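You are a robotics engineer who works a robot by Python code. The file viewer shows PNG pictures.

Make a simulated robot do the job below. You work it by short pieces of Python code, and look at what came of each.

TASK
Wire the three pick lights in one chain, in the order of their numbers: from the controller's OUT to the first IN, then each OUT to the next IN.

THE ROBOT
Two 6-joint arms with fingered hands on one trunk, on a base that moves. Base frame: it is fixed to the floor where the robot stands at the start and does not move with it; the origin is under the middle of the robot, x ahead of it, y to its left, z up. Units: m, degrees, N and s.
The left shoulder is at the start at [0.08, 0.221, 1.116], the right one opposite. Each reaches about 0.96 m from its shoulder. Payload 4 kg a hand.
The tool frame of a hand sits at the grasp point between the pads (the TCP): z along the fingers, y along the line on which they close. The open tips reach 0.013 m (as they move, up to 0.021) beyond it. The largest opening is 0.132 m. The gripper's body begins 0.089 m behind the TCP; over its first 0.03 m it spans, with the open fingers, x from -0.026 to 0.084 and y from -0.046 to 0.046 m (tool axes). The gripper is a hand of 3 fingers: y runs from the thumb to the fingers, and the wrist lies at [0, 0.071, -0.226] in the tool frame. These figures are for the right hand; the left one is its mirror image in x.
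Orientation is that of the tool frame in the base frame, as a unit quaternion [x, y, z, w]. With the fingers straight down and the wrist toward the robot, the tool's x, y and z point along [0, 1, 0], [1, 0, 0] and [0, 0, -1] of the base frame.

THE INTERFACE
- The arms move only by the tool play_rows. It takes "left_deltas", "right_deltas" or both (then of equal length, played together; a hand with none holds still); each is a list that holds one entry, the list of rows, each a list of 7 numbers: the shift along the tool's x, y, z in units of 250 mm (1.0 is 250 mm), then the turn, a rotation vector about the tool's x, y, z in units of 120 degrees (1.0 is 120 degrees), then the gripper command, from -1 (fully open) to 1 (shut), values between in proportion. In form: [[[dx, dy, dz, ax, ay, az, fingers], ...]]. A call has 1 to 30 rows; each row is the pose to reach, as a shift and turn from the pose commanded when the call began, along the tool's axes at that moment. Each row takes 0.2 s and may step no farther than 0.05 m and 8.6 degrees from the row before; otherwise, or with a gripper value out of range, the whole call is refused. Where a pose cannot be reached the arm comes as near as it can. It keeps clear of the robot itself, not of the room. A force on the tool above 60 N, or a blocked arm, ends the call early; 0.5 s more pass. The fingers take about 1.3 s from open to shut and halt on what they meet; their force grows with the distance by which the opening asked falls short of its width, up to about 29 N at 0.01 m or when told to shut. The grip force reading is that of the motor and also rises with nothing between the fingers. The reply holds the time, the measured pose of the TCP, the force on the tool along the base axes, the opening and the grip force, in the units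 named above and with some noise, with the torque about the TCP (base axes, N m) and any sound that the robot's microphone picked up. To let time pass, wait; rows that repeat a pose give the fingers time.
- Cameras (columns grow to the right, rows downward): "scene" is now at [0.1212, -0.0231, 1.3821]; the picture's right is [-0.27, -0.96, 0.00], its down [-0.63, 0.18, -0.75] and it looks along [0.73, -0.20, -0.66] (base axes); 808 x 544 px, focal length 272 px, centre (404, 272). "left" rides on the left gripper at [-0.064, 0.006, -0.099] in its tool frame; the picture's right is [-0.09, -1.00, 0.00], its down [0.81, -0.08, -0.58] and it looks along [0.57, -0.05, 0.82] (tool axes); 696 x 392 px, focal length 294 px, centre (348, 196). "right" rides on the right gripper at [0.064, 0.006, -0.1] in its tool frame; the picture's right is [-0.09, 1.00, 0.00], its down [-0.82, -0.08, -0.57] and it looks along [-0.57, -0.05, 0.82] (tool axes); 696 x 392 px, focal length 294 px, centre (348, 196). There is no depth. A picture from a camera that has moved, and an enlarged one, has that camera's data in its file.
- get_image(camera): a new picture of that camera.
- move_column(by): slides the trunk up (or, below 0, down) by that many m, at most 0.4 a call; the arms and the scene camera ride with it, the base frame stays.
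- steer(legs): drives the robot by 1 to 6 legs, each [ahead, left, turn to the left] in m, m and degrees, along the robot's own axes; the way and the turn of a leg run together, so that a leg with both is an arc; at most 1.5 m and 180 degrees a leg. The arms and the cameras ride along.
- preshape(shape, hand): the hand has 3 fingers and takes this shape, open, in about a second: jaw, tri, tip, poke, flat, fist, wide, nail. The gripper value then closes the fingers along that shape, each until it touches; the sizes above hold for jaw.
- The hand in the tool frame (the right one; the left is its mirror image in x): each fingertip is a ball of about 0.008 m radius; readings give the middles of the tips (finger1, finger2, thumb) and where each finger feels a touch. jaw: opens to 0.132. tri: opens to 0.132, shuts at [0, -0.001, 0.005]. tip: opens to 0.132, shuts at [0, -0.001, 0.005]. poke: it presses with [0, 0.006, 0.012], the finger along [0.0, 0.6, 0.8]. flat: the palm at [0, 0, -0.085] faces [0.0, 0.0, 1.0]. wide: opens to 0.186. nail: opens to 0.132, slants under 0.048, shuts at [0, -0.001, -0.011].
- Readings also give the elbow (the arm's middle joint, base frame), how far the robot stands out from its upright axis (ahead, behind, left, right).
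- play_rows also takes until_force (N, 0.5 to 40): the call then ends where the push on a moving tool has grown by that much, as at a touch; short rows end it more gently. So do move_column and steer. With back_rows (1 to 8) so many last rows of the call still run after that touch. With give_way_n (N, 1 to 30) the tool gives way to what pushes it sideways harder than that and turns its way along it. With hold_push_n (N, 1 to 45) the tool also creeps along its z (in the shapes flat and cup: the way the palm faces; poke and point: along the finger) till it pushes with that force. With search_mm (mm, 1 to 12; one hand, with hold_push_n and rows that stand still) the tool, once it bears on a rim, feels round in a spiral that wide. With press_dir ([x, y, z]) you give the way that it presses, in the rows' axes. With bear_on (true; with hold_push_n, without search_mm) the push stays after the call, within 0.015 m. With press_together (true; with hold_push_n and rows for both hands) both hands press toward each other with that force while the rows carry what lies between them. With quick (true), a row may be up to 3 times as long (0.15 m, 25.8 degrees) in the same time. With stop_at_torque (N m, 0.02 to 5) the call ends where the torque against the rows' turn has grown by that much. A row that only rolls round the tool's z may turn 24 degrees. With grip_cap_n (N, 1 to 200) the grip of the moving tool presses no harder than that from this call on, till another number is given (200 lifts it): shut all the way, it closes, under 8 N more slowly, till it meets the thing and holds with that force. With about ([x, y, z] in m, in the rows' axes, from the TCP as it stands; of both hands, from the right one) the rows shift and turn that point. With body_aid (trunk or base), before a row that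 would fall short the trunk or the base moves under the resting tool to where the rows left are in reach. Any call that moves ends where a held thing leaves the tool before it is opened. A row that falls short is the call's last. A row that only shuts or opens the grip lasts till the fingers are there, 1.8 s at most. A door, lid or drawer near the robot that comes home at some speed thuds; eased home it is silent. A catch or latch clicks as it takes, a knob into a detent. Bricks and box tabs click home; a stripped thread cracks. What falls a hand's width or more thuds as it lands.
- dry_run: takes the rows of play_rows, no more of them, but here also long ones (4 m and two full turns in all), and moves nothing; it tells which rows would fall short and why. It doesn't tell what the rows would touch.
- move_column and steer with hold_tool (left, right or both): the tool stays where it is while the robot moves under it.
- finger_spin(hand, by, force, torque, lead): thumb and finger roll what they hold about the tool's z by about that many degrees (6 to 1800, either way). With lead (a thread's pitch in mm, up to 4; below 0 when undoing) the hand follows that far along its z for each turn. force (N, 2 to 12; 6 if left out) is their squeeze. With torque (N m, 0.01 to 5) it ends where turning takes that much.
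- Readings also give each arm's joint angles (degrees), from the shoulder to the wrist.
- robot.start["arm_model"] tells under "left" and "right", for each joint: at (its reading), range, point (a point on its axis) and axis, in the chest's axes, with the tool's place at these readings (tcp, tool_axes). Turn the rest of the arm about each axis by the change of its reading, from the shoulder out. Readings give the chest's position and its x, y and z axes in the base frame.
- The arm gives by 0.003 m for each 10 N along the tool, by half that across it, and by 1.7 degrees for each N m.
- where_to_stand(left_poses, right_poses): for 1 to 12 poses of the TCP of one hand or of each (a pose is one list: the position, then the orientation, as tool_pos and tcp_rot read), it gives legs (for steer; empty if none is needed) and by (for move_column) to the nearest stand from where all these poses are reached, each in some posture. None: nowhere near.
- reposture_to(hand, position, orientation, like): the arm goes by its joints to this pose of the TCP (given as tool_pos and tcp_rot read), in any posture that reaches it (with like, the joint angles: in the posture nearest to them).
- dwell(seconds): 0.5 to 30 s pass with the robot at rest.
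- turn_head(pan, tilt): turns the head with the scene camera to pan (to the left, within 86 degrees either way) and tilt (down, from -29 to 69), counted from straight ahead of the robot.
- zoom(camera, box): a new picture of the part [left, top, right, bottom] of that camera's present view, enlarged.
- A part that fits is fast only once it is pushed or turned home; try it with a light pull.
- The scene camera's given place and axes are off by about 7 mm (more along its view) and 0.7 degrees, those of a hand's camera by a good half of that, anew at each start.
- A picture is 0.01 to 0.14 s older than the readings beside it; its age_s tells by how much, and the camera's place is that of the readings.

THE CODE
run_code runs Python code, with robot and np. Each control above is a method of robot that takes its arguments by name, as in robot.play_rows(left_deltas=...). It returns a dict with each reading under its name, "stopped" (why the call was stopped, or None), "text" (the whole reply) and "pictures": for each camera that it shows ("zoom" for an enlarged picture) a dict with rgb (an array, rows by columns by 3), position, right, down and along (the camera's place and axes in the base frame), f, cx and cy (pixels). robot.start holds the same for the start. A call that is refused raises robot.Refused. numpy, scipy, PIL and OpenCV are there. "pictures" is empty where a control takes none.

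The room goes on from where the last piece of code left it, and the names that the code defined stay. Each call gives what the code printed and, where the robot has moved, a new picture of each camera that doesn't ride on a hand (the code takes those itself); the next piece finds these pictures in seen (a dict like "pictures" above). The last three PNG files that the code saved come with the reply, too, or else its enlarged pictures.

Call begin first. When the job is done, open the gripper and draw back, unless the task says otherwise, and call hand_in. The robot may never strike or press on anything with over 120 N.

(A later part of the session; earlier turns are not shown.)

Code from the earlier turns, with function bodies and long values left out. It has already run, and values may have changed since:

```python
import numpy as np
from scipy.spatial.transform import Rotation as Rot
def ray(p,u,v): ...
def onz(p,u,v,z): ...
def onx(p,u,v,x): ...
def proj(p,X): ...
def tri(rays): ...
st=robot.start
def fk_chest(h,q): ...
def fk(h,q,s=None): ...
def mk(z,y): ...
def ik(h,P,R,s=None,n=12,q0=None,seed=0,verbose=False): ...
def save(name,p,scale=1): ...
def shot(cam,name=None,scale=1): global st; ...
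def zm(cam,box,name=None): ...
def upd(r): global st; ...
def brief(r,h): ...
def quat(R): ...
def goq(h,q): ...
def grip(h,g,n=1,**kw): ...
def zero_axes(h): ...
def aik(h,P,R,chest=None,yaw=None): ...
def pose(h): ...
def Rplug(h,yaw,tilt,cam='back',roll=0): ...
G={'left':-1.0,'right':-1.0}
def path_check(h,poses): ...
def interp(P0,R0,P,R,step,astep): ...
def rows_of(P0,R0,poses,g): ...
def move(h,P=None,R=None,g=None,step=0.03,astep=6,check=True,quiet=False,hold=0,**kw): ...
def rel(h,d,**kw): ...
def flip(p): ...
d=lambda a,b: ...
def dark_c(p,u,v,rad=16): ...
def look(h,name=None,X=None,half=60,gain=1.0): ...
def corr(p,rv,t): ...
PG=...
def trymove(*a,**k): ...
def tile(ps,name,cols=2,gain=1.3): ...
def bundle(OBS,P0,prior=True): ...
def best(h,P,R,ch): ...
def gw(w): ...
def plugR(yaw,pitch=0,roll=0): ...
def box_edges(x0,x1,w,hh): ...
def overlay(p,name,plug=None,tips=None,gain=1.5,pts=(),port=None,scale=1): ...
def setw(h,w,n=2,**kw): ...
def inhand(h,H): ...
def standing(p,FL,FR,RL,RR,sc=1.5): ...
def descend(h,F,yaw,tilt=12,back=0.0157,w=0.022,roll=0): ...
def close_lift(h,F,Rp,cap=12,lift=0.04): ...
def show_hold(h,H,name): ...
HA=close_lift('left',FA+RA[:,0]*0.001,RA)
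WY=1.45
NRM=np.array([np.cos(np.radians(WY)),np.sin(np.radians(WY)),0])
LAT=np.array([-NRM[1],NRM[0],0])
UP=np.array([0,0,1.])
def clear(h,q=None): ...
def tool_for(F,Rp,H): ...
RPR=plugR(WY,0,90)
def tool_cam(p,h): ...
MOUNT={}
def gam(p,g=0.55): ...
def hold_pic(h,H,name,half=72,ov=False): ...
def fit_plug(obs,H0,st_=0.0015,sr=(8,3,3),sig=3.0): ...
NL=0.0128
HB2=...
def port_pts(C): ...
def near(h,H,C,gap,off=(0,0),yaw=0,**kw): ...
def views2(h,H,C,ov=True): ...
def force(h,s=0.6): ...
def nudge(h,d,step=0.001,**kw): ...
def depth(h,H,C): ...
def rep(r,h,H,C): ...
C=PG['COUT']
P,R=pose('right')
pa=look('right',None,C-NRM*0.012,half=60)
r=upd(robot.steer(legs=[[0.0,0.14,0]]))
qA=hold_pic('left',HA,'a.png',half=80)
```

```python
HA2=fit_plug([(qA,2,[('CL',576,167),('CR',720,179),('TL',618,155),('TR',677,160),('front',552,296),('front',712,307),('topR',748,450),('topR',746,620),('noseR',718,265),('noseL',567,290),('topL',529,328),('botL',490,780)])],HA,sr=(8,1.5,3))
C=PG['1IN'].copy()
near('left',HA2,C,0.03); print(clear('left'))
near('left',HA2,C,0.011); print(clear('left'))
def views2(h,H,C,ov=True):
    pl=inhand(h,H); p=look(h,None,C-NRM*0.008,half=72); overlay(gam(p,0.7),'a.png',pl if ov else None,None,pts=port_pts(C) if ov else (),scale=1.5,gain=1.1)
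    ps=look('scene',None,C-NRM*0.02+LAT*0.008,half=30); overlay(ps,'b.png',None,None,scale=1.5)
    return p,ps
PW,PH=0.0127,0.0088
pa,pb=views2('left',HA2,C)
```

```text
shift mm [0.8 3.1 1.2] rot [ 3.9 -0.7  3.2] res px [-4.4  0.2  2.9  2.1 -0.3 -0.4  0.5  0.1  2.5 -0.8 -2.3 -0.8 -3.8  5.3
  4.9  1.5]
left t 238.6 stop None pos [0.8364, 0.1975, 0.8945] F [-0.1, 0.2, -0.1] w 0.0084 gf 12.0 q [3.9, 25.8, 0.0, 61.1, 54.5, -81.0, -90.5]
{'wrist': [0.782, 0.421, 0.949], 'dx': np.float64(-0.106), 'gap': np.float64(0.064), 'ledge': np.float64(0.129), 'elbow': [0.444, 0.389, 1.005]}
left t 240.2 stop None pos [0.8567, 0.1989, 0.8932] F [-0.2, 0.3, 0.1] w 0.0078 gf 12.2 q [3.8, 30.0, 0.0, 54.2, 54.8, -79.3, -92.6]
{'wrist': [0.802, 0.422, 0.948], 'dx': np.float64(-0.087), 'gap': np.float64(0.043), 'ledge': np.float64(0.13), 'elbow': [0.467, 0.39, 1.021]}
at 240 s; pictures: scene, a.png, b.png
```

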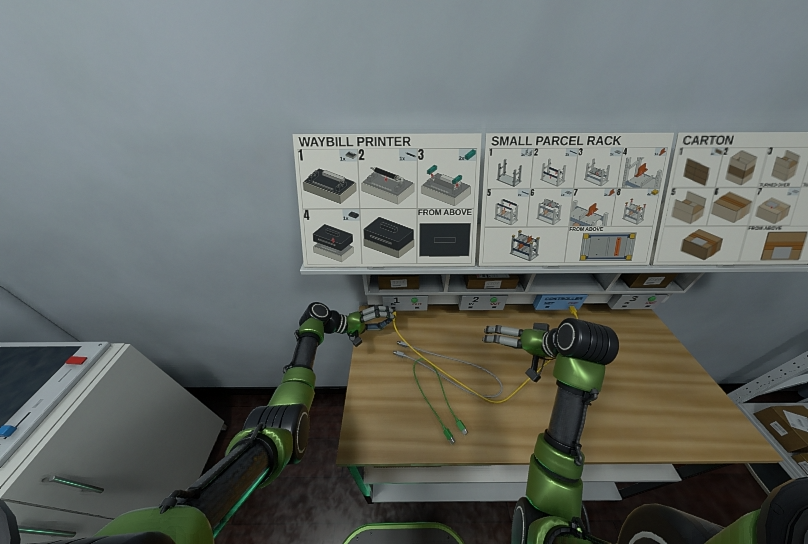

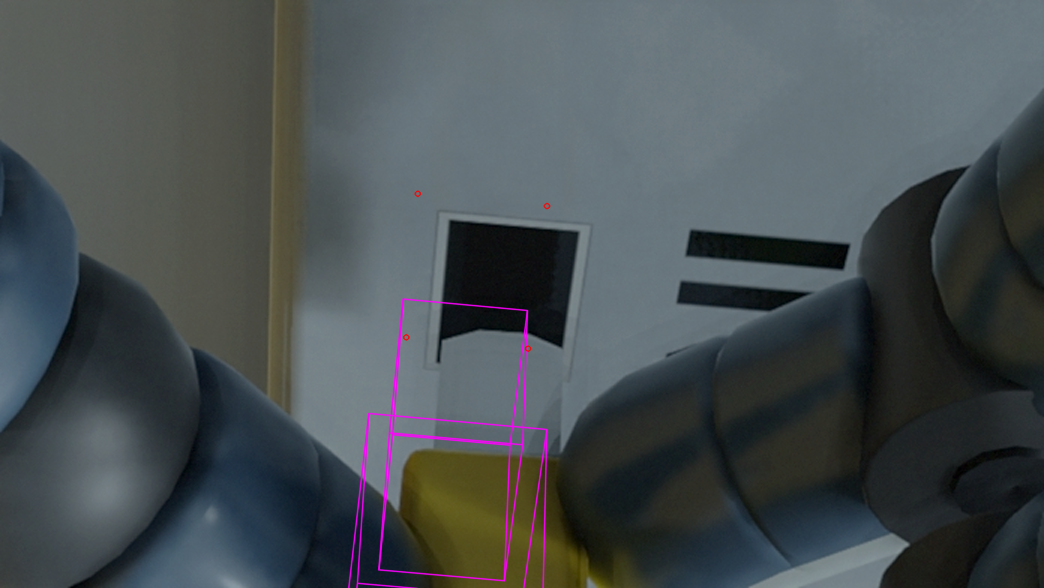

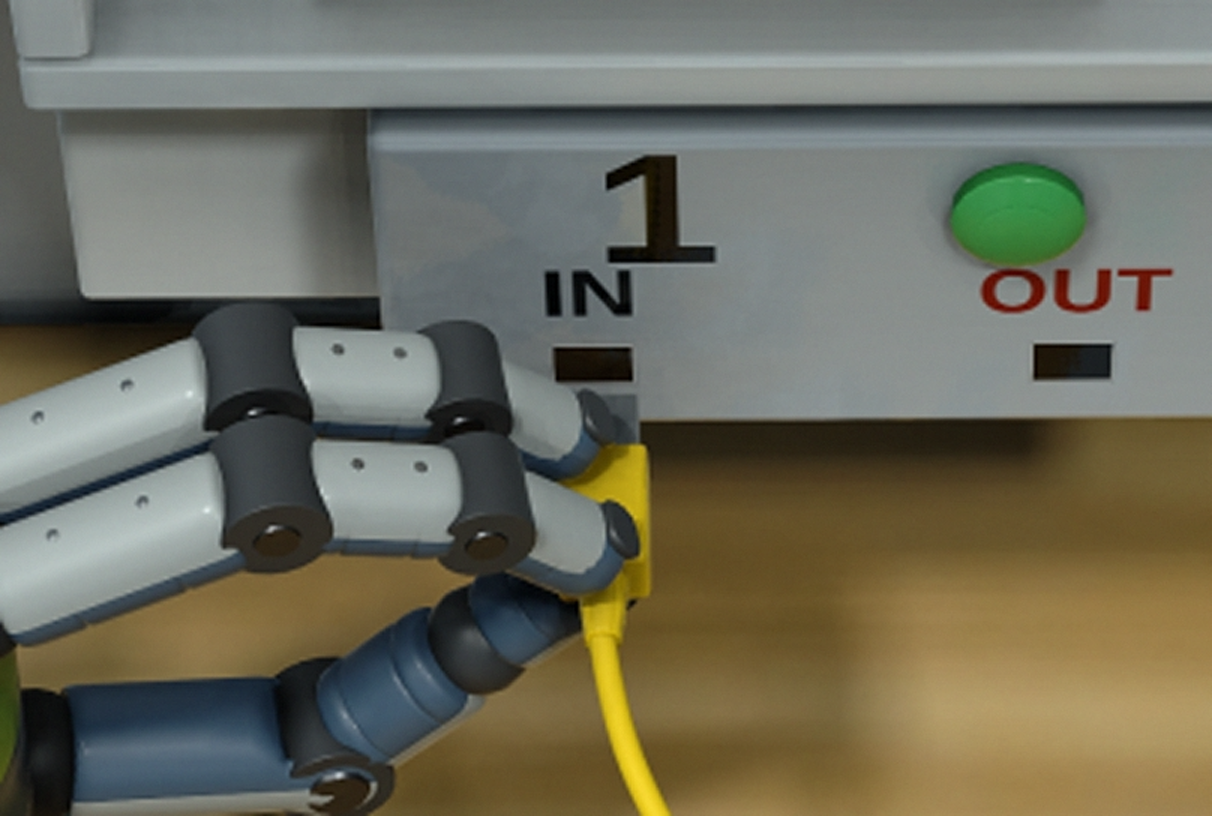

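```python
MOUNT['left']=(MOUNT['left'][0],np.array([-0.064,0.006,-0.0994])); MOUNT['right']=(MOUNT['right'][0],np.array([0.064,0.006,-0.0996]))
HA2=fit_plug([(tool_cam(qA,'left'),2,[('CL',576,167),('CR',720,179),('TL',618,155),('TR',677,160),('front',552,296),('front',712,307),('topR',748,450),('topR',746,620),('noseR',718,265),('noseL',567,290),('topL',529,328),('botL',490,780)])],HA,sr=(8,1.5,3))
def adjust(h,H,d=(0,0,0),rv=(0,0,0),n=3,**kw):
    """relative: shift d (world) and turn rv (world, degrees) about the nose tip"""
    P,R=pose(h); F,Rp=inhand(h,H); tip=F+Rp[:,0]*NL; d=np.array(d,float); rv=np.radians(rv); ps=[]
    for k in range(1,n+1):
        Q=Rot.from_rotvec(rv*k/n).as_matrix(); ps.append((tip+Q@(P-tip)+d*k/n,Q@R))
    return upd(robot.play_rows(**{h+'_deltas':[rows_of(P,R,ps,G[h])]},**kw))
r=adjust('left',HA2,LAT*0.0013-UP*0.0003+NRM*0.005,UP*-2.0,n=5); rep(r,'left',HA2,C)
pa,pb=views2('left',HA2,C)
```

```text
shift mm [-0.4  0.8  0.9] rot [ 4.2 -0.9  3.3] res px [-4.   0.1  2.2  2.3 -0.3 -0.5  0.   0.1  3.  -0.8 -2.9 -1.2 -3.2  4.7
  5.9  1.7]
stop:  | tip in/left/up mm [-6.6  2.9  1.4] F [0.0, -1.2, 0.0] T [0.0, -0.02, -0.03] w 0.0078 [[-0.0103, 0.0069, 0.0044], [0.0109, 0.0048, 0.0045], [0.001, -0.0056, 0.0037]] []
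at 242 s; pictures: scene, a.png, b.png
```

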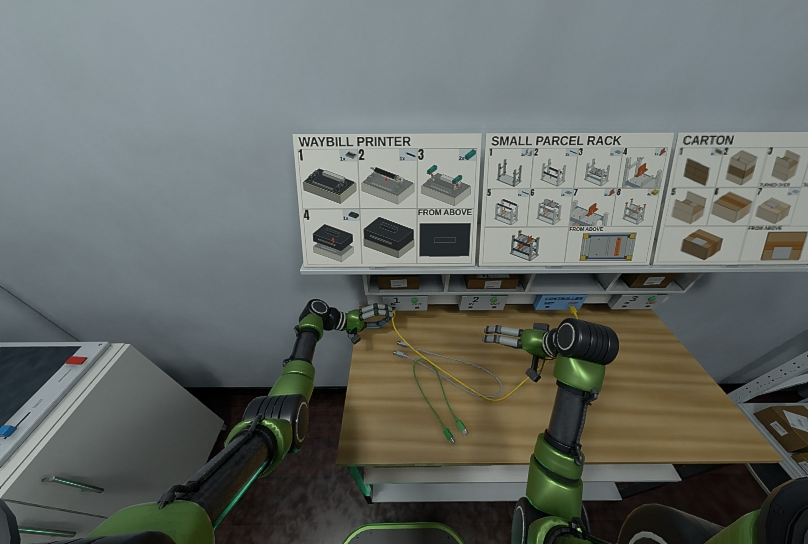

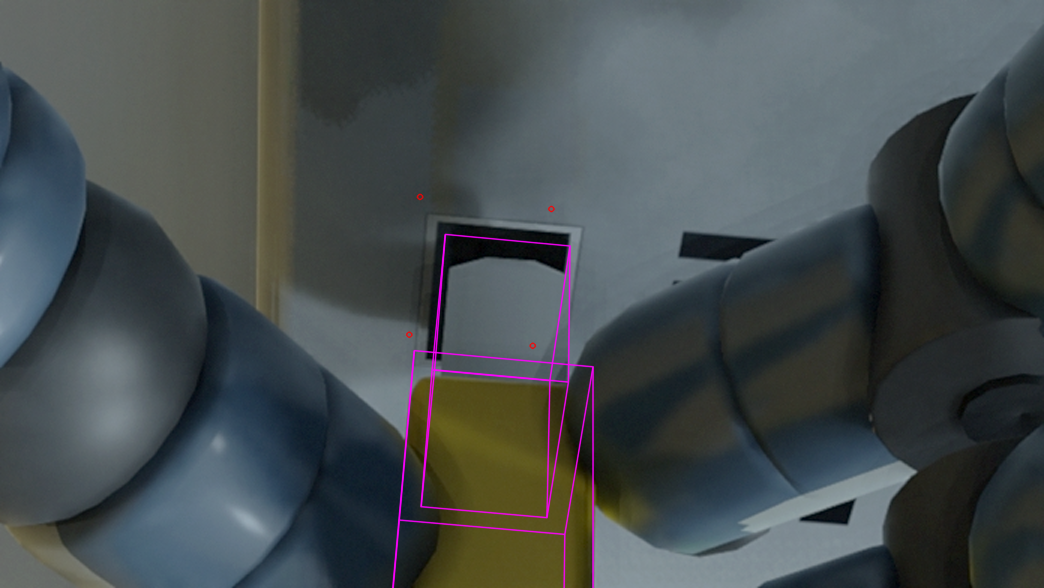

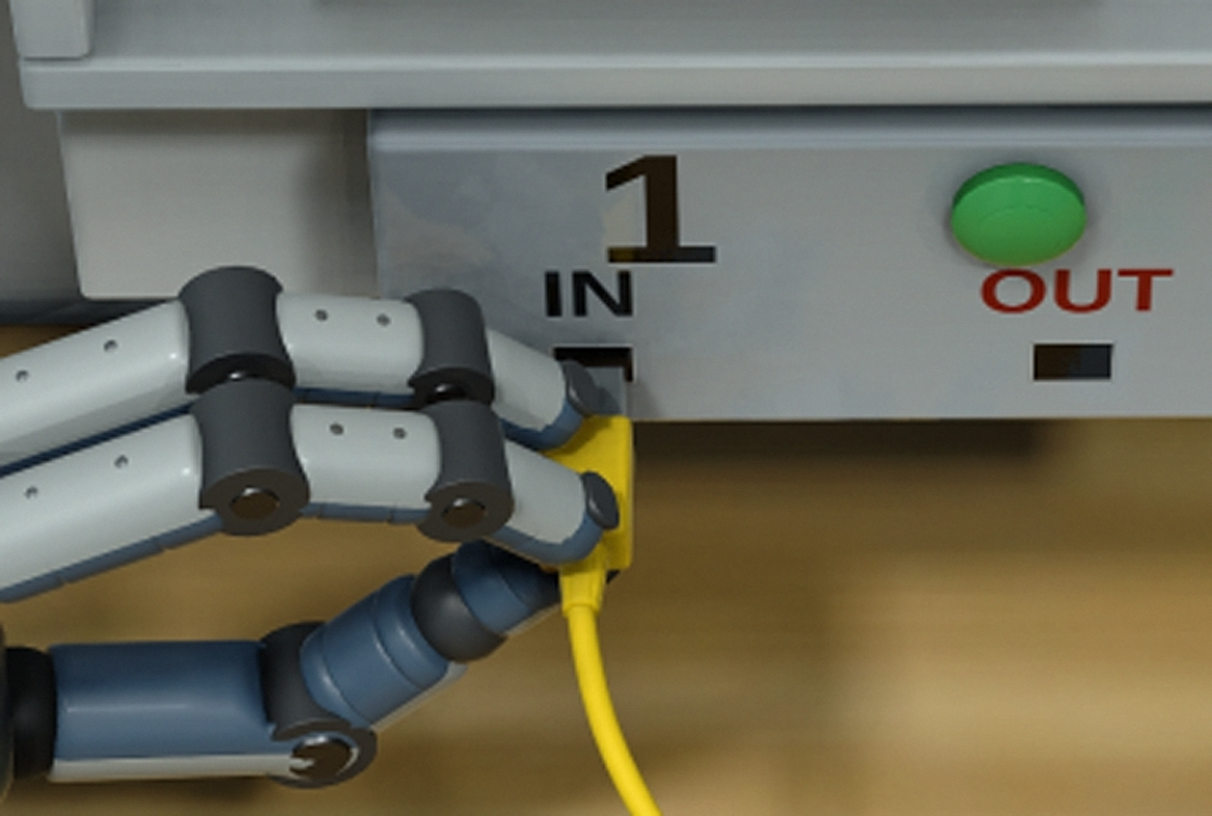

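```python
r=nudge('left',-LAT*0.0005-UP*0.0006+NRM*0.001); rep(r,'left',HA2,C)
r=nudge('left',NRM*0.012,step=0.0008,until_force=7); rep(r,'left',HA2,C)
print(force('left'))
pa,pb=views2('left',HA2,C,ov=False)
```

```text
stop:  | tip in/left/up mm [-4.3  3.1  1. ] F [-0.6, 1.3, -0.1] T [-0.02, -0.01, 0.03] w 0.0078 [[-0.0098, 0.0057, 0.0056], [0.011, 0.005, 0.0051], [-0.0004, -0.0048, 0.004]] []
stop: stopped in row 16 (left hand): the force on the tool changed | tip in/left/up mm [3.3 1.3 1.3] F [-3.6, -0.2, 0.3] T [0.03, -0.03, -0.03] w 0.0079 [[-0.0114, 0.0067, 0.005], [0.011, 0.0055, 0.0054], [0.0006, -0.006, 0.0043]] []
[-2.58  0.22  0.59]
at 247 s; pictures: scene, a.png, b.png
```

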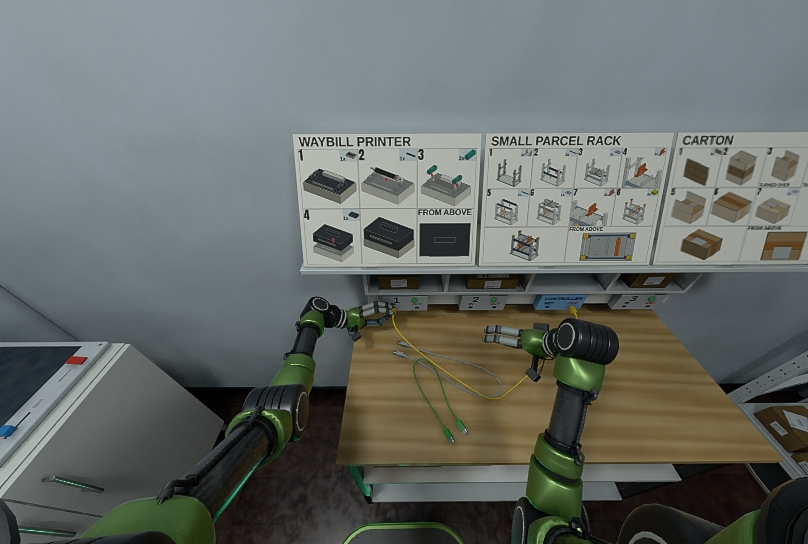

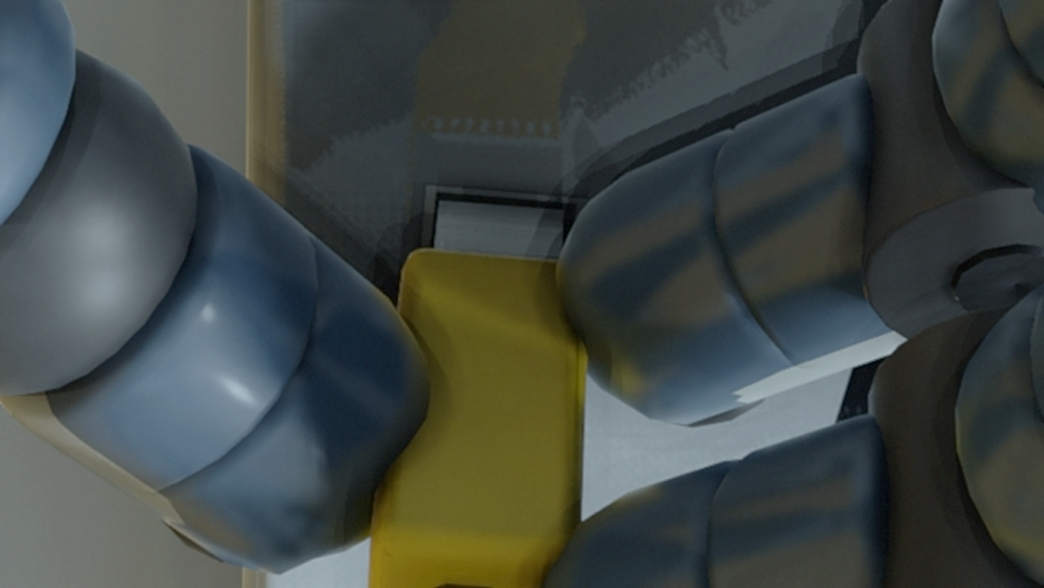

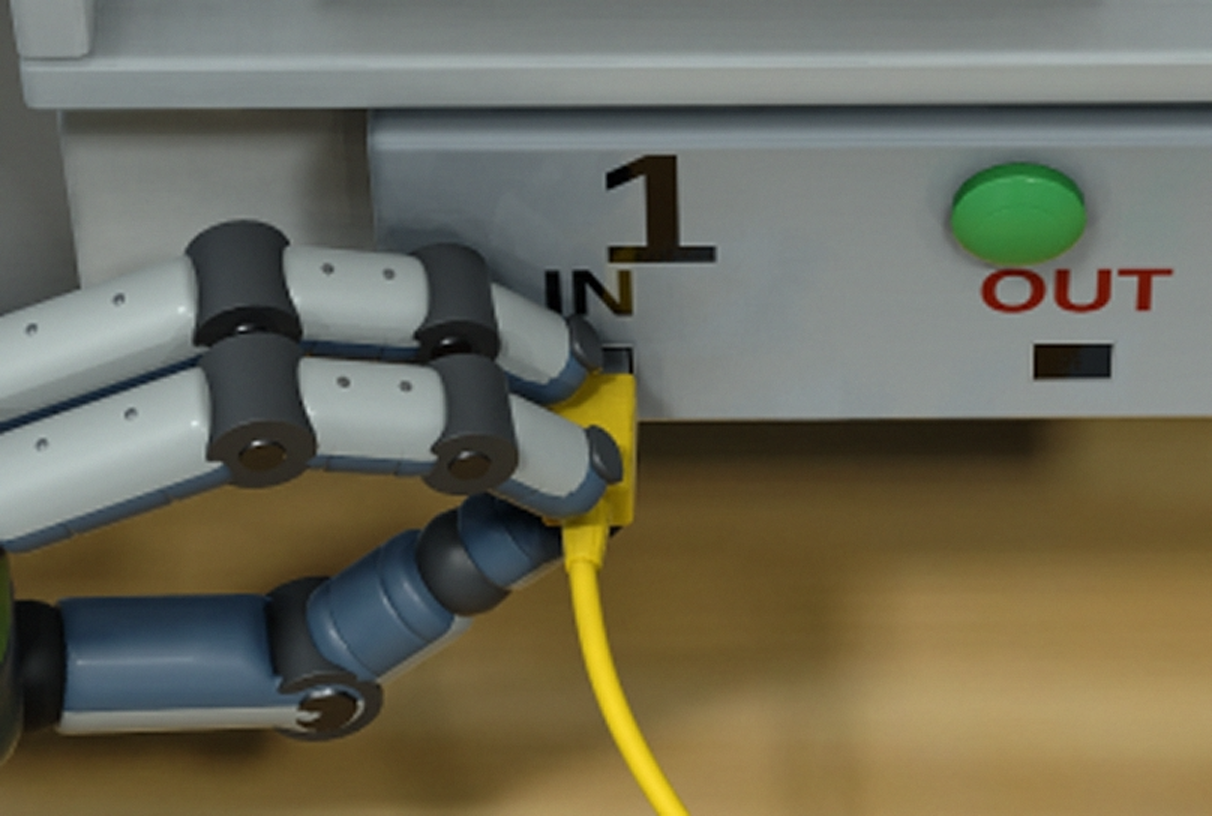

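```python
def heard(r): return [l for l in r['text'].split('\n') if 'heard' in l]
def pic(h,C,name,half=90): 
    p=look(h,None,C-NRM*0.012,half=half); overlay(gam(p,0.7),name,None,None,scale=1.5,gain=1.1); return p
r=nudge('left',NRM*0.0025,step=0.0006); rep(r,'left',HA2,C); print(force('left'))
pic('left',C,'c.png')
r=nudge('left',-NRM*0.0015); r=setw('left',0.016); rep(r,'left',HA2,C); d0=depth('left',HA2,C)
r=nudge('left',-NRM*0.0062); rep(r,'left',HA2,C)
pic('left',C,'b.png')
G['left']=1.0; r=grip('left',1.0,2,grip_cap_n=14); rep(r,'left',HA2,C); print(r['left_fingertips'],force('left'))
pic('left',C,'a.png');
```

```text
stop:  | tip in/left/up mm [4.5 1.9 1.8] F [-8.0, 0.4, 1.2] T [0.03, -0.03, -0.05] w 0.0079 [[-0.0115, 0.0067, 0.0048], [0.0126, 0.006, 0.0049], [-0.0001, -0.005, 0.004]] []
[-8.7   0.73  1.  ]
stop:  | tip in/left/up mm [4.4 1.8 1.8] F [0.3, 0.4, -0.3] T [0.0, 0.02, 0.01] w 0.0152 None []
stop:  | tip in/left/up mm [0.5 1.2 2.4] F [1.0, 0.8, -0.4] T [0.0, 0.02, -0.05] w 0.0156 None []
stop:  | tip in/left/up mm [0.3 1.1 2.4] F [-0.3, 1.1, -0.8] T [0.02, 0.01, -0.01] w 0.0069 [[-0.0088, 0.0041, 0.006], [0.0113, 0.0057, 0.0048], [0.0005, -0.0067, 0.0039]] []
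[[-0.012, 0.009, 0.0053], [0.0117, 0.011, 0.0049], [0.0004, -0.0125, 0.0049]] [-0.76  0.14  0.06]
at 255 s; pictures: scene, c.png, b.png, a.png
```

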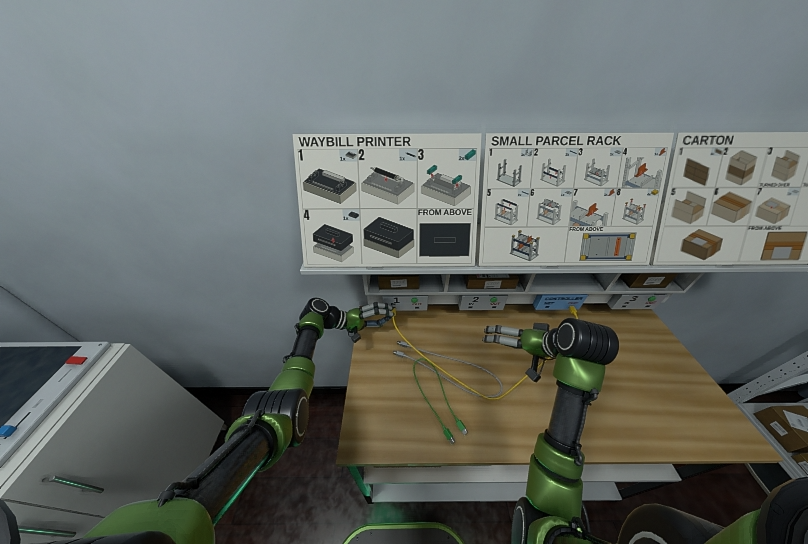

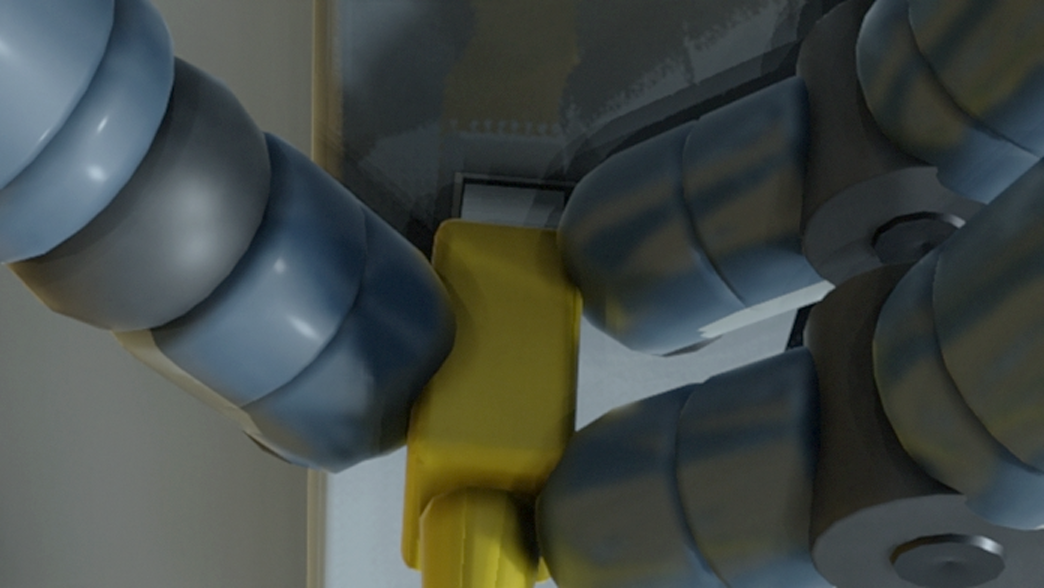

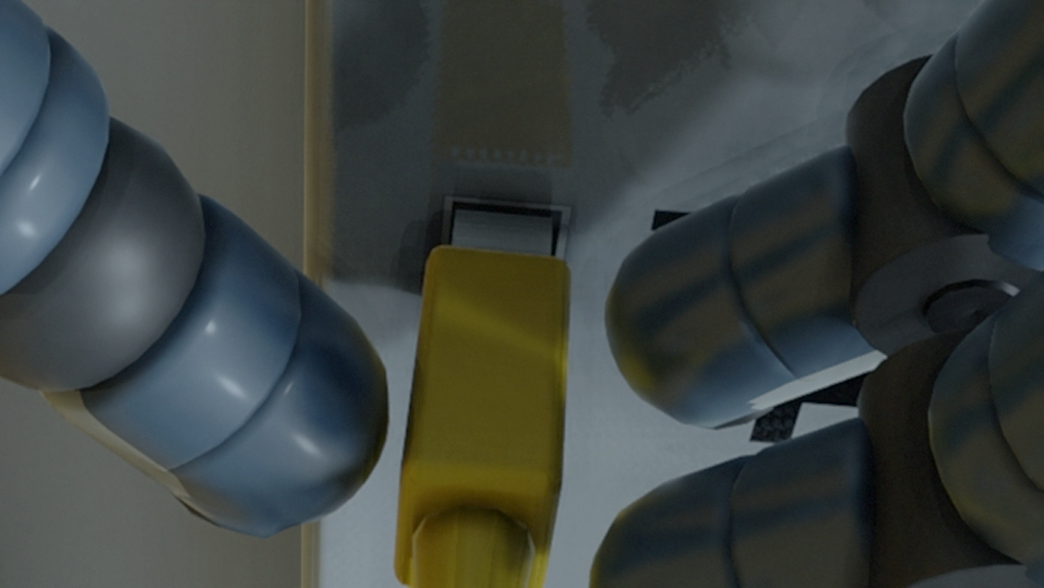

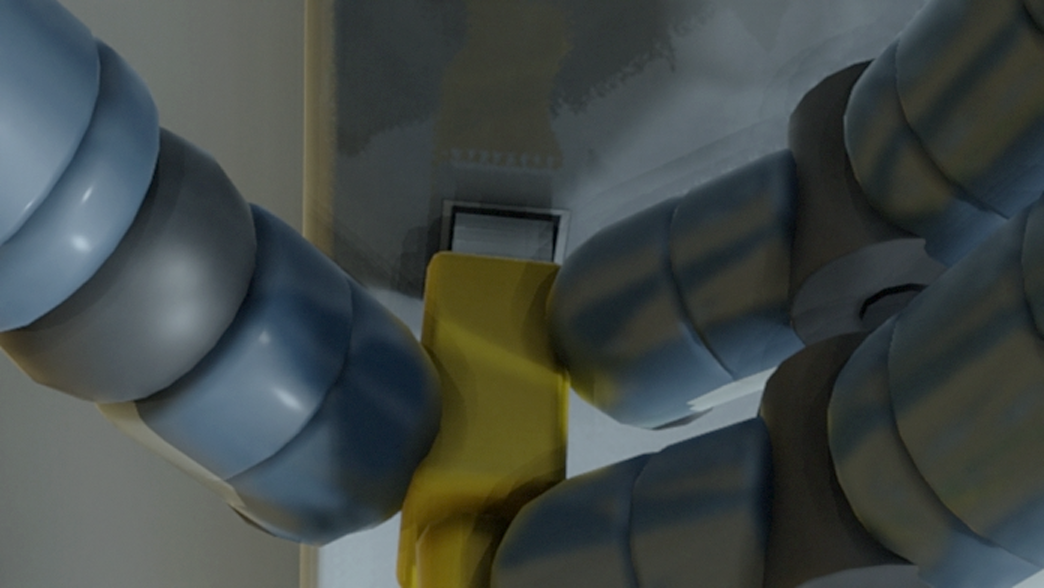

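```python
for i in range(7):
    r=nudge('left',NRM*0.0017,step=0.0006,until_force=16); hd=heard(r); f=force('left',0.5); print(depth('left',HA2,C),f,hd,heard(st),st['left_touch'])
    if f@NRM<-13: break
pic('left',C,'a.png');
```

```text
[0.5 0.9 2.6] [-3.28 -0.06  0.72] [] [] [[-0.0091, 0.0041, 0.0059], [0.0116, 0.0053, 0.0049], [0.0004, -0.006, 0.0037]]
[-0.4  2.7  2.3] [-7.88  1.12  2.56] [] [] [[-0.0085, 0.0042, 0.0057], [0.0107, 0.0061, 0.0052], [-0.0007, -0.0062, 0.0046]]
[1.5 2.1 0.9] [-10.66   1.06   2.52] [] [] [[-0.0093, 0.0052, 0.0062], [0.0112, 0.0053, 0.0049], [0.0002, -0.006, 0.004]]
[1.3 2.  0.9] [-12.91   1.51   2.97] [] [] [[-0.0092, 0.005, 0.0064], [0.0112, 0.0058, 0.0056], [0.0, -0.0058, 0.0044]]
[5.7 1.5 1.8] [-9.39  1.61  2.96] ['heard: snap'] [] [[-0.0087, 0.0038, 0.006], [0.0116, 0.0051, 0.0047], [0.0006, -0.0058, 0.0034]]
[5.6 3.  1.4] [-10.7    0.94   3.34] [] [] [[-0.0087, 0.0035, 0.006], [0.0117, 0.0068, 0.0045], [0.0001, -0.0063, 0.0037]]
[6.  3.1 1.6] [-15.01   0.57   3.64] [] [] [[-0.008, 0.005, 0.0063], [0.012, 0.0059, 0.0048], [0.0002, -0.0065, 0.0044]]
at 266 s; pictures: scene, a.png
```

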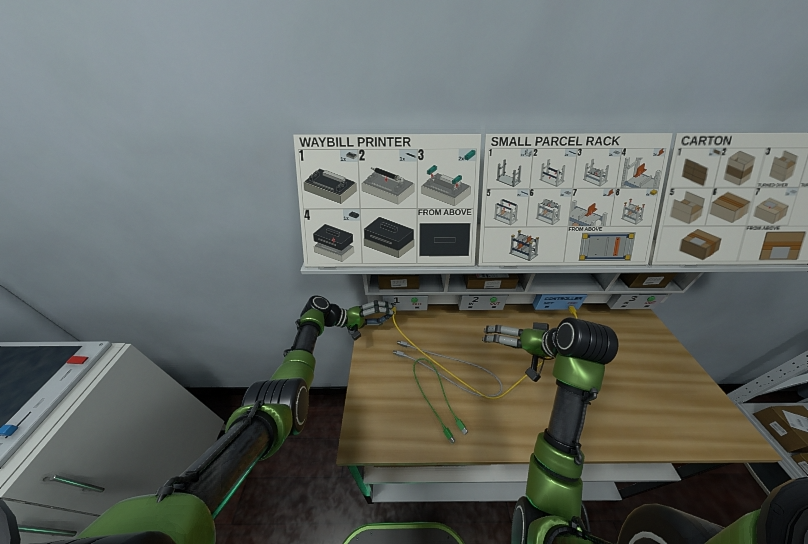

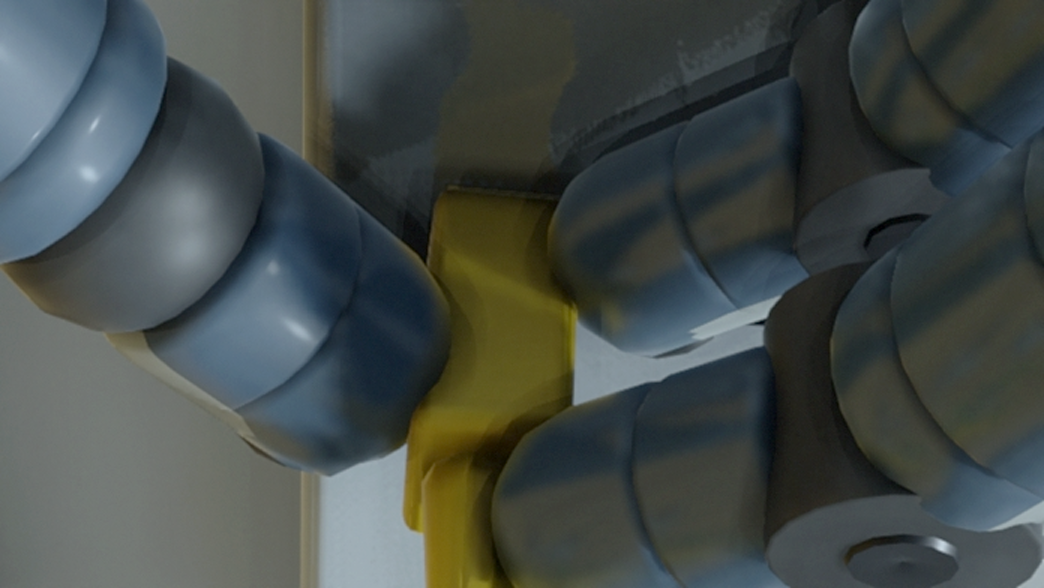

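```python
def pull_release(h,H,C,lim=2.0):
    f=force(h,0.5)
    for i in range(14):
        r=nudge(h,-NRM*(0.002 if f@NRM<-6 else 0.0008)); hd=heard(r); f=force(h,0.5); print(depth(h,H,C),f,hd)
        if f@NRM>lim: break
    r=nudge(h,NRM*0.001)
    r=setw(h,0.02); rep(r,h,H,C)
pull_release('left',HA2,C)
pic('left',C,'b.png')
P,R=pose('left')
move('left',P-R[:,2]*0.04-NRM*0.005,R,step=0.01)
pic('left',C,'a.png',half=60);
```

```text
[5.9 2.8 1.6] [-13.26   1.07   4.02] []
[5.7 3.  1.9] [-8.53  0.12  2.37] []
[5.7 2.7 2.7] [-2.87  0.49  0.95] []
[5.5 2.6 2.6] [0.73 0.67 2.24] []
[5.5 2.6 2.6] [1.48 0.2  2.64] []
[4.6 3.1 2.2] [4.07 0.33 2.65] []
stop:  | tip in/left/up mm [4.6 1.7 1.4] F [-0.3, -0.5, -0.1] T [0.02, -0.02, -0.02] w 0.0204 None []
left t 275.5 stop None pos [0.861, 0.2406, 0.8893] F [-0.5, -0.8, 0.4] w 0.0205 gf 0.2 q [7.9, 33.9, 0.0, 46.9, 55.1, -82.2, -98.7]
at 275 s; pictures: scene, b.png, a.png
```

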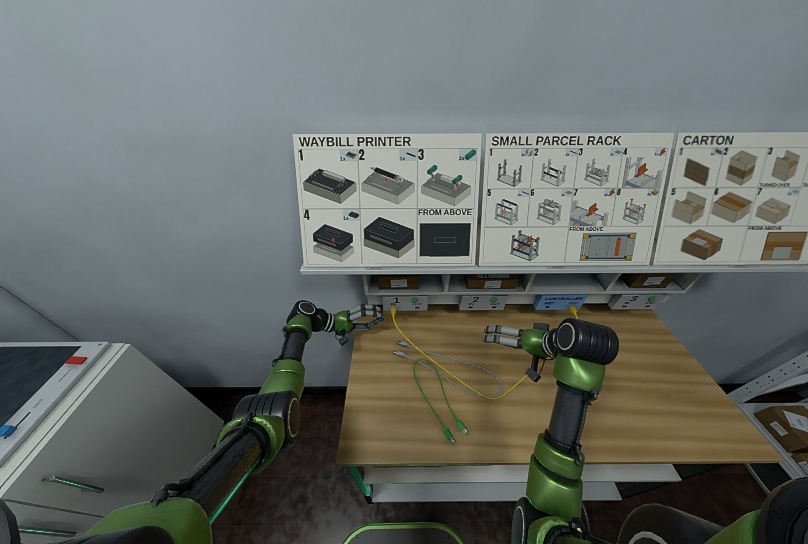

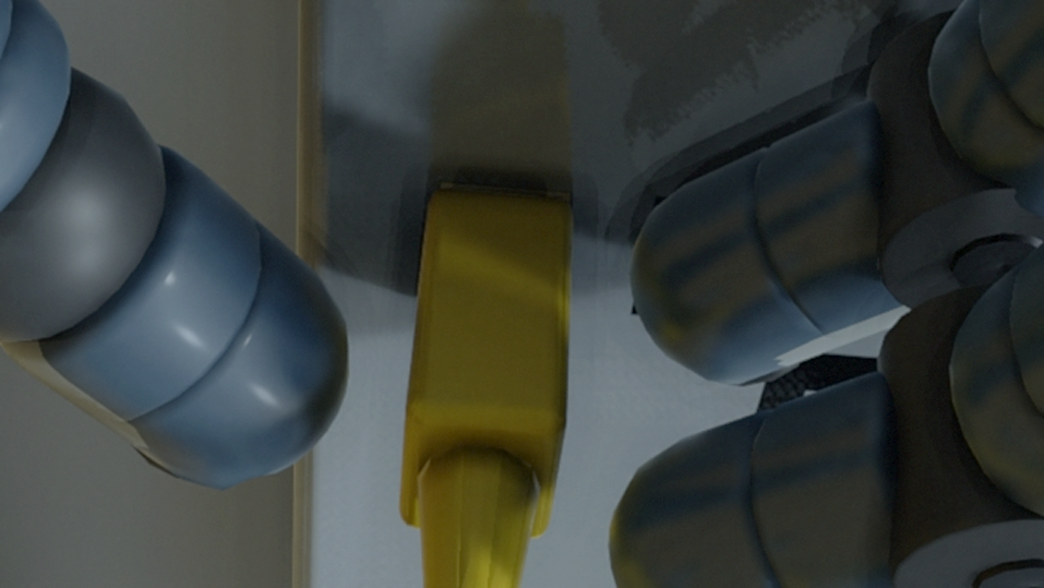

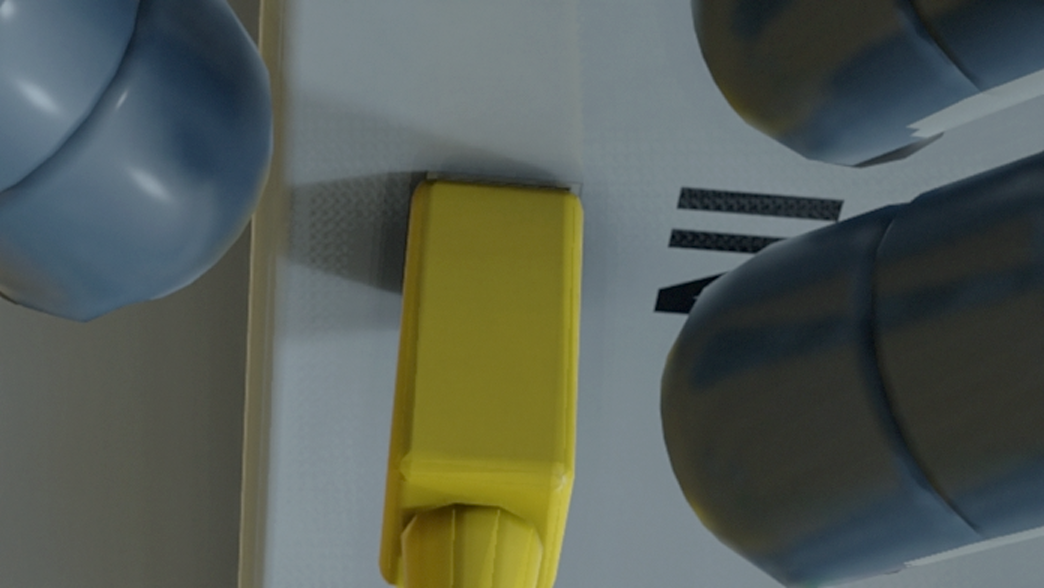

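```python
move('left',[0.74,0.33,0.95],Rplug('left',0,25,roll=-70),step=0.025)
move('left',[0.68,0.36,1.0],Rplug('left',-15,40,roll=-45),step=0.025)
r=upd(robot.steer(legs=[[0.0,-0.55,0]])); print(r['stopped'],r['robot x, y, heading'])
C=PG['COUT']
setw('right',0.022)
Rr=Rplug('right',WY,15,roll=90)
Pr=C-NRM*0.0245-LAT*0.005
move('right',Pr-Rr[:,2]*0.06-NRM*0.04,Rr,step=0.02,astep=5)
move('right',Pr-Rr[:,2]*0.025,Rr,step=0.01); print(clear('right'))
pc=look('right',None,C-NRM*0.012,half=110); overlay(gam(pc,0.7),'a.png',(C-NRM*0.002,RPR),st['right_fingertips'],scale=1.5,gain=1.1)
```

```text
left t 277.4 stop None pos [0.7397, 0.3299, 0.9481] F [0.4, 0.5, -0.5] w 0.0205 gf 0.1 q [16.3, 8.4, 0.0, 109.2, 31.9, -103.3, -75.0]
left t 278.8 stop None pos [0.6796, 0.3602, 1.0019] F [0.3, -0.4, -1.2] w 0.0205 gf 0.1 q [15.7, 3.0, 0.0, 133.2, 14.0, -108.8, -86.8]
None [0.1892, -0.3945, 1.5]
right t 285.5 stop None pos [0.8328, -0.4698, 0.894] F [-0.2, -1.2, 0.9] w 0.0228 gf 0.0 q [9.9, 20.1, 0.0, 72.6, 50.0, -87.6, -84.9]
right t 287.1 stop None pos [0.8797, -0.4373, 0.8935] F [0.3, -0.7, -0.1] w 0.0228 gf 0.1 q [5.8, 27.9, 0.0, 60.4, 50.0, -81.7, -85.5]
{'wrist': [0.825, -0.657, 0.965], 'dx': np.float64(-0.091), 'gap': np.float64(0.049), 'ledge': np.float64(0.113), 'elbow': [0.485, -0.632, 1.013]}
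at 287 s; pictures: scene, a.png
```

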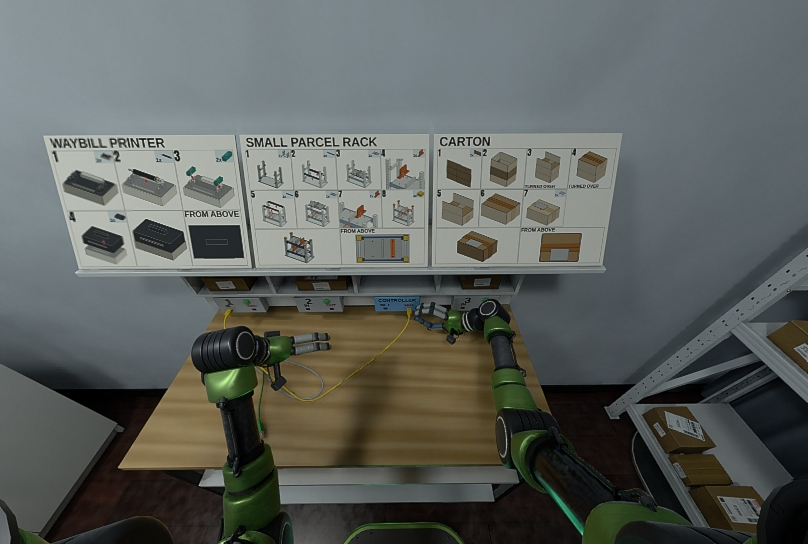

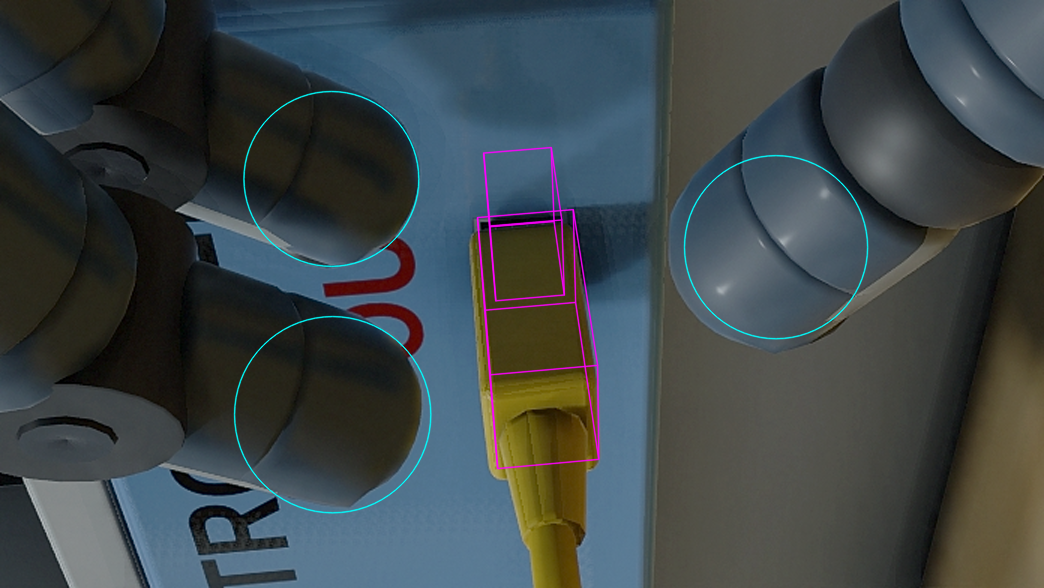

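```python
Pr=C-NRM*0.0255-LAT*0.0075+UP*0.0003
move('right',Pr,Rr,step=0.006)
pic('right',C,'c.png')
G['right']=1.0; r=grip('right',1.0,2,grip_cap_n=14); rep(r,'right',HB2,C); print(r['right_fingertips'],force('right'))
for i in range(7):
    r=nudge('right',NRM*0.0017,step=0.0006,until_force=16); hd=heard(r); f=force('right',0.5); print(depth('right',HB2,C),f,hd,st['right_touch'])
    if f@NRM<-13: break
pic('right',C,'a.png');
```

```text
right t 288.8 stop None pos [0.8855, -0.4155, 0.895] F [-1.1, 0.3, 0.1] w 0.0228 gf 0.1 q [3.4, 28.6, 0.0, 59.8, 49.3, -79.9, -83.8]
stop:  | tip in/left/up mm [ 3.1 -0.9  0.3] F [-0.1, 0.1, -0.8] T [0.0, -0.01, 0.0] w 0.0092 [[0.0109, 0.0016, 0.0051], [-0.0117, 0.005, 0.0045], [-0.0005, -0.0069, 0.003]] []
[[0.0113, 0.0076, 0.0051], [-0.012, 0.0104, 0.0046], [-0.0004, -0.0131, 0.0026]] [0.11 0.44 0.29]
[2.1 0.  0.6] [-2.33 -0.35  0.28] [] [[0.0117, 0.0025, 0.005], [-0.0116, 0.0046, 0.0051], [0.0001, -0.0074, 0.0026]]
[ 2.3 -0.   0.7] [-5.32 -0.68  0.62] [] [[0.0112, 0.0027, 0.005], [-0.0122, 0.0046, 0.004], [0.0003, -0.0069, 0.0024]]
[ 3.1 -1.3  0.5] [-8.71 -0.91  1.35] [] [[0.0112, 0.0032, 0.0055], [-0.0118, 0.0053, 0.0049], [0.0001, -0.0071, 0.0026]]
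[ 5.  -1.7  1. ] [-11.1   -0.55   2.66] [] [[0.0112, 0.003, 0.0048], [-0.0121, 0.0055, 0.005], [0.0009, -0.0066, 0.0028]]
[ 5.2 -1.4  1. ] [-13.37  -1.28   2.36] [] [[0.0108, 0.0029, 0.0048], [-0.0119, 0.0051, 0.0046], [-0.0004, -0.0073, 0.0029]]
at 298 s; pictures: scene, c.png, a.png
```

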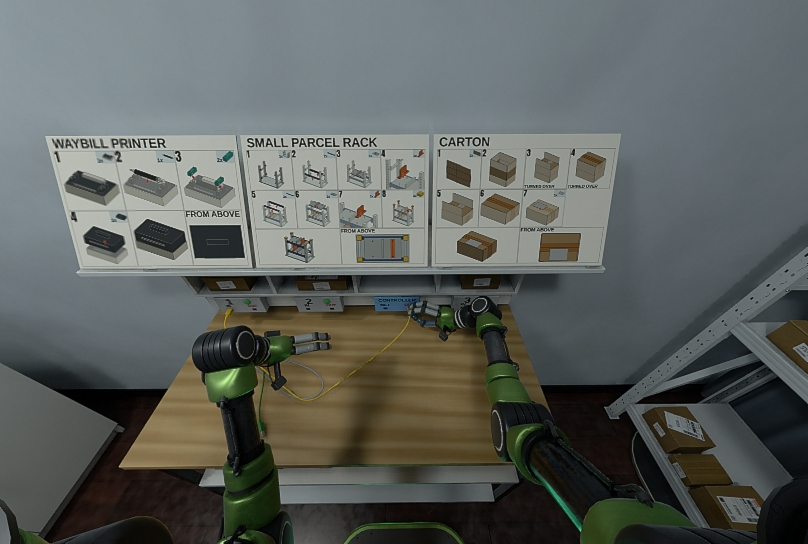

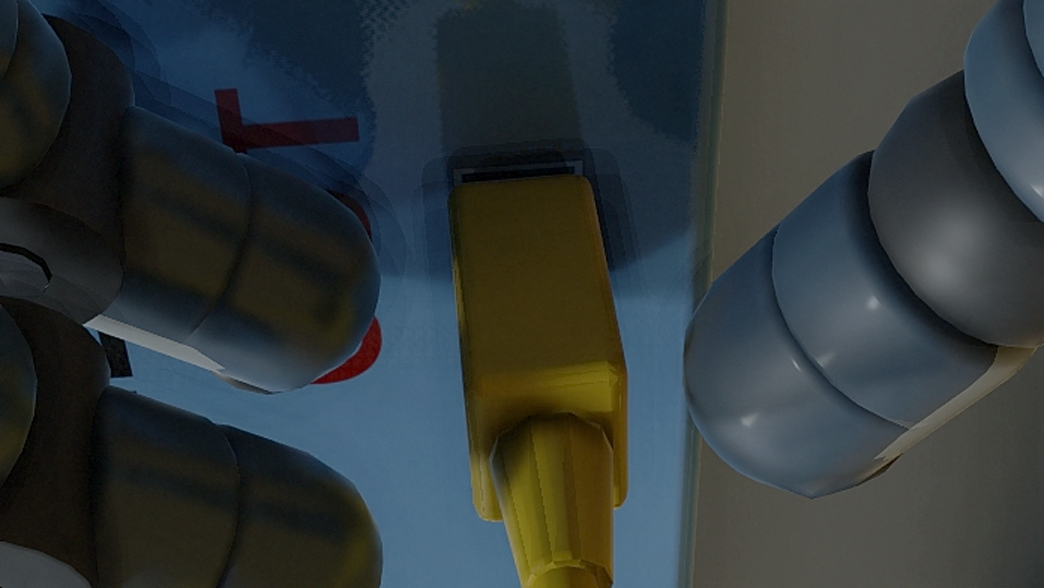

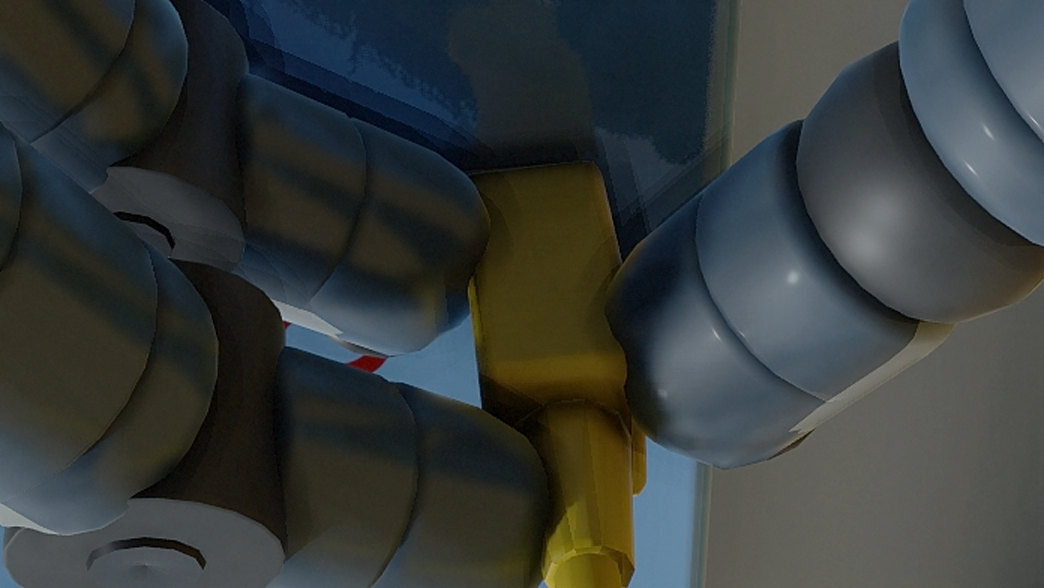

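```python
pull_release('right',HB2,C,lim=-1.0)
P,R=pose('right')
move('right',P-R[:,2]*0.04-NRM*0.005,R,step=0.01)
pic('right',C,'a.png',half=60)
move('right',[0.72,-0.60,0.99],Rplug('right',15,40,roll=45),step=0.025)
r=upd(robot.move_column(by=0.09))
r=upd(robot.steer(legs=[[-0.02,0.40,0]])); print(r['stopped'],r['robot x, y, heading'],r['chest position'])
move('right',[0.68,-0.40,1.06],Rplug('right',0,40,roll=45),step=0.025)
move('left',[0.66,0.42,1.06],Rplug('left',0,40,roll=-45),step=0.025)
Sv=look('scene','b.png',[0.70,0.0,0.8],half=120,gain=1.3)
```

```text
[ 5.2 -1.6  1. ] [-11.97   0.46   2.35] []
[ 4.8 -1.6  1.2] [-7.39 -0.29  1.13] []
[ 3.9  0.4 -0.3] [-2.51 -0.11  0.35] []
[ 3.8  0.3 -0.4] [-0.8  -0.21  0.16] []
stop:  | tip in/left/up mm [ 4.   0.4 -0.3] F [-0.6, 0.0, -0.4] T [0.03, 0.01, -0.02] w 0.0197 None []
right t 305.6 stop None pos [0.8718, -0.4544, 0.8951] F [-0.1, 0.9, 0.1] w 0.0196 gf 0.1 q [7.6, 26.6, 0.0, 63.2, 49.5, -83.9, -85.3]
right t 308.2 stop None pos [0.7192, -0.6007, 0.9911] F [-0.1, -0.1, 0.5] w 0.0196 gf 0.1 q [17.6, 3.7, 0.0, 130.3, 13.3, -106.7, -86.4]
None [0.1604, -0.0014, 1.5] [0.1616, 0.0012, 1.4159]
right t 315.5 stop None pos [0.6806, -0.4006, 1.0574] F [0.6, 0.5, -0.5] w 0.0196 gf 0.0 q [42.7, 8.2, 0.0, 119.8, 17.5, -103.0, -95.7]
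left t 317.9 stop None pos [0.6612, 0.4222, 1.0596] F [0.2, -0.2, 0.5] w 0.0205 gf 0.0 q [42.7, 9.2, 0.0, 118.7, 19.0, -103.6, -98.2]
at 318 s; pictures: scene, a.png, b.png
```

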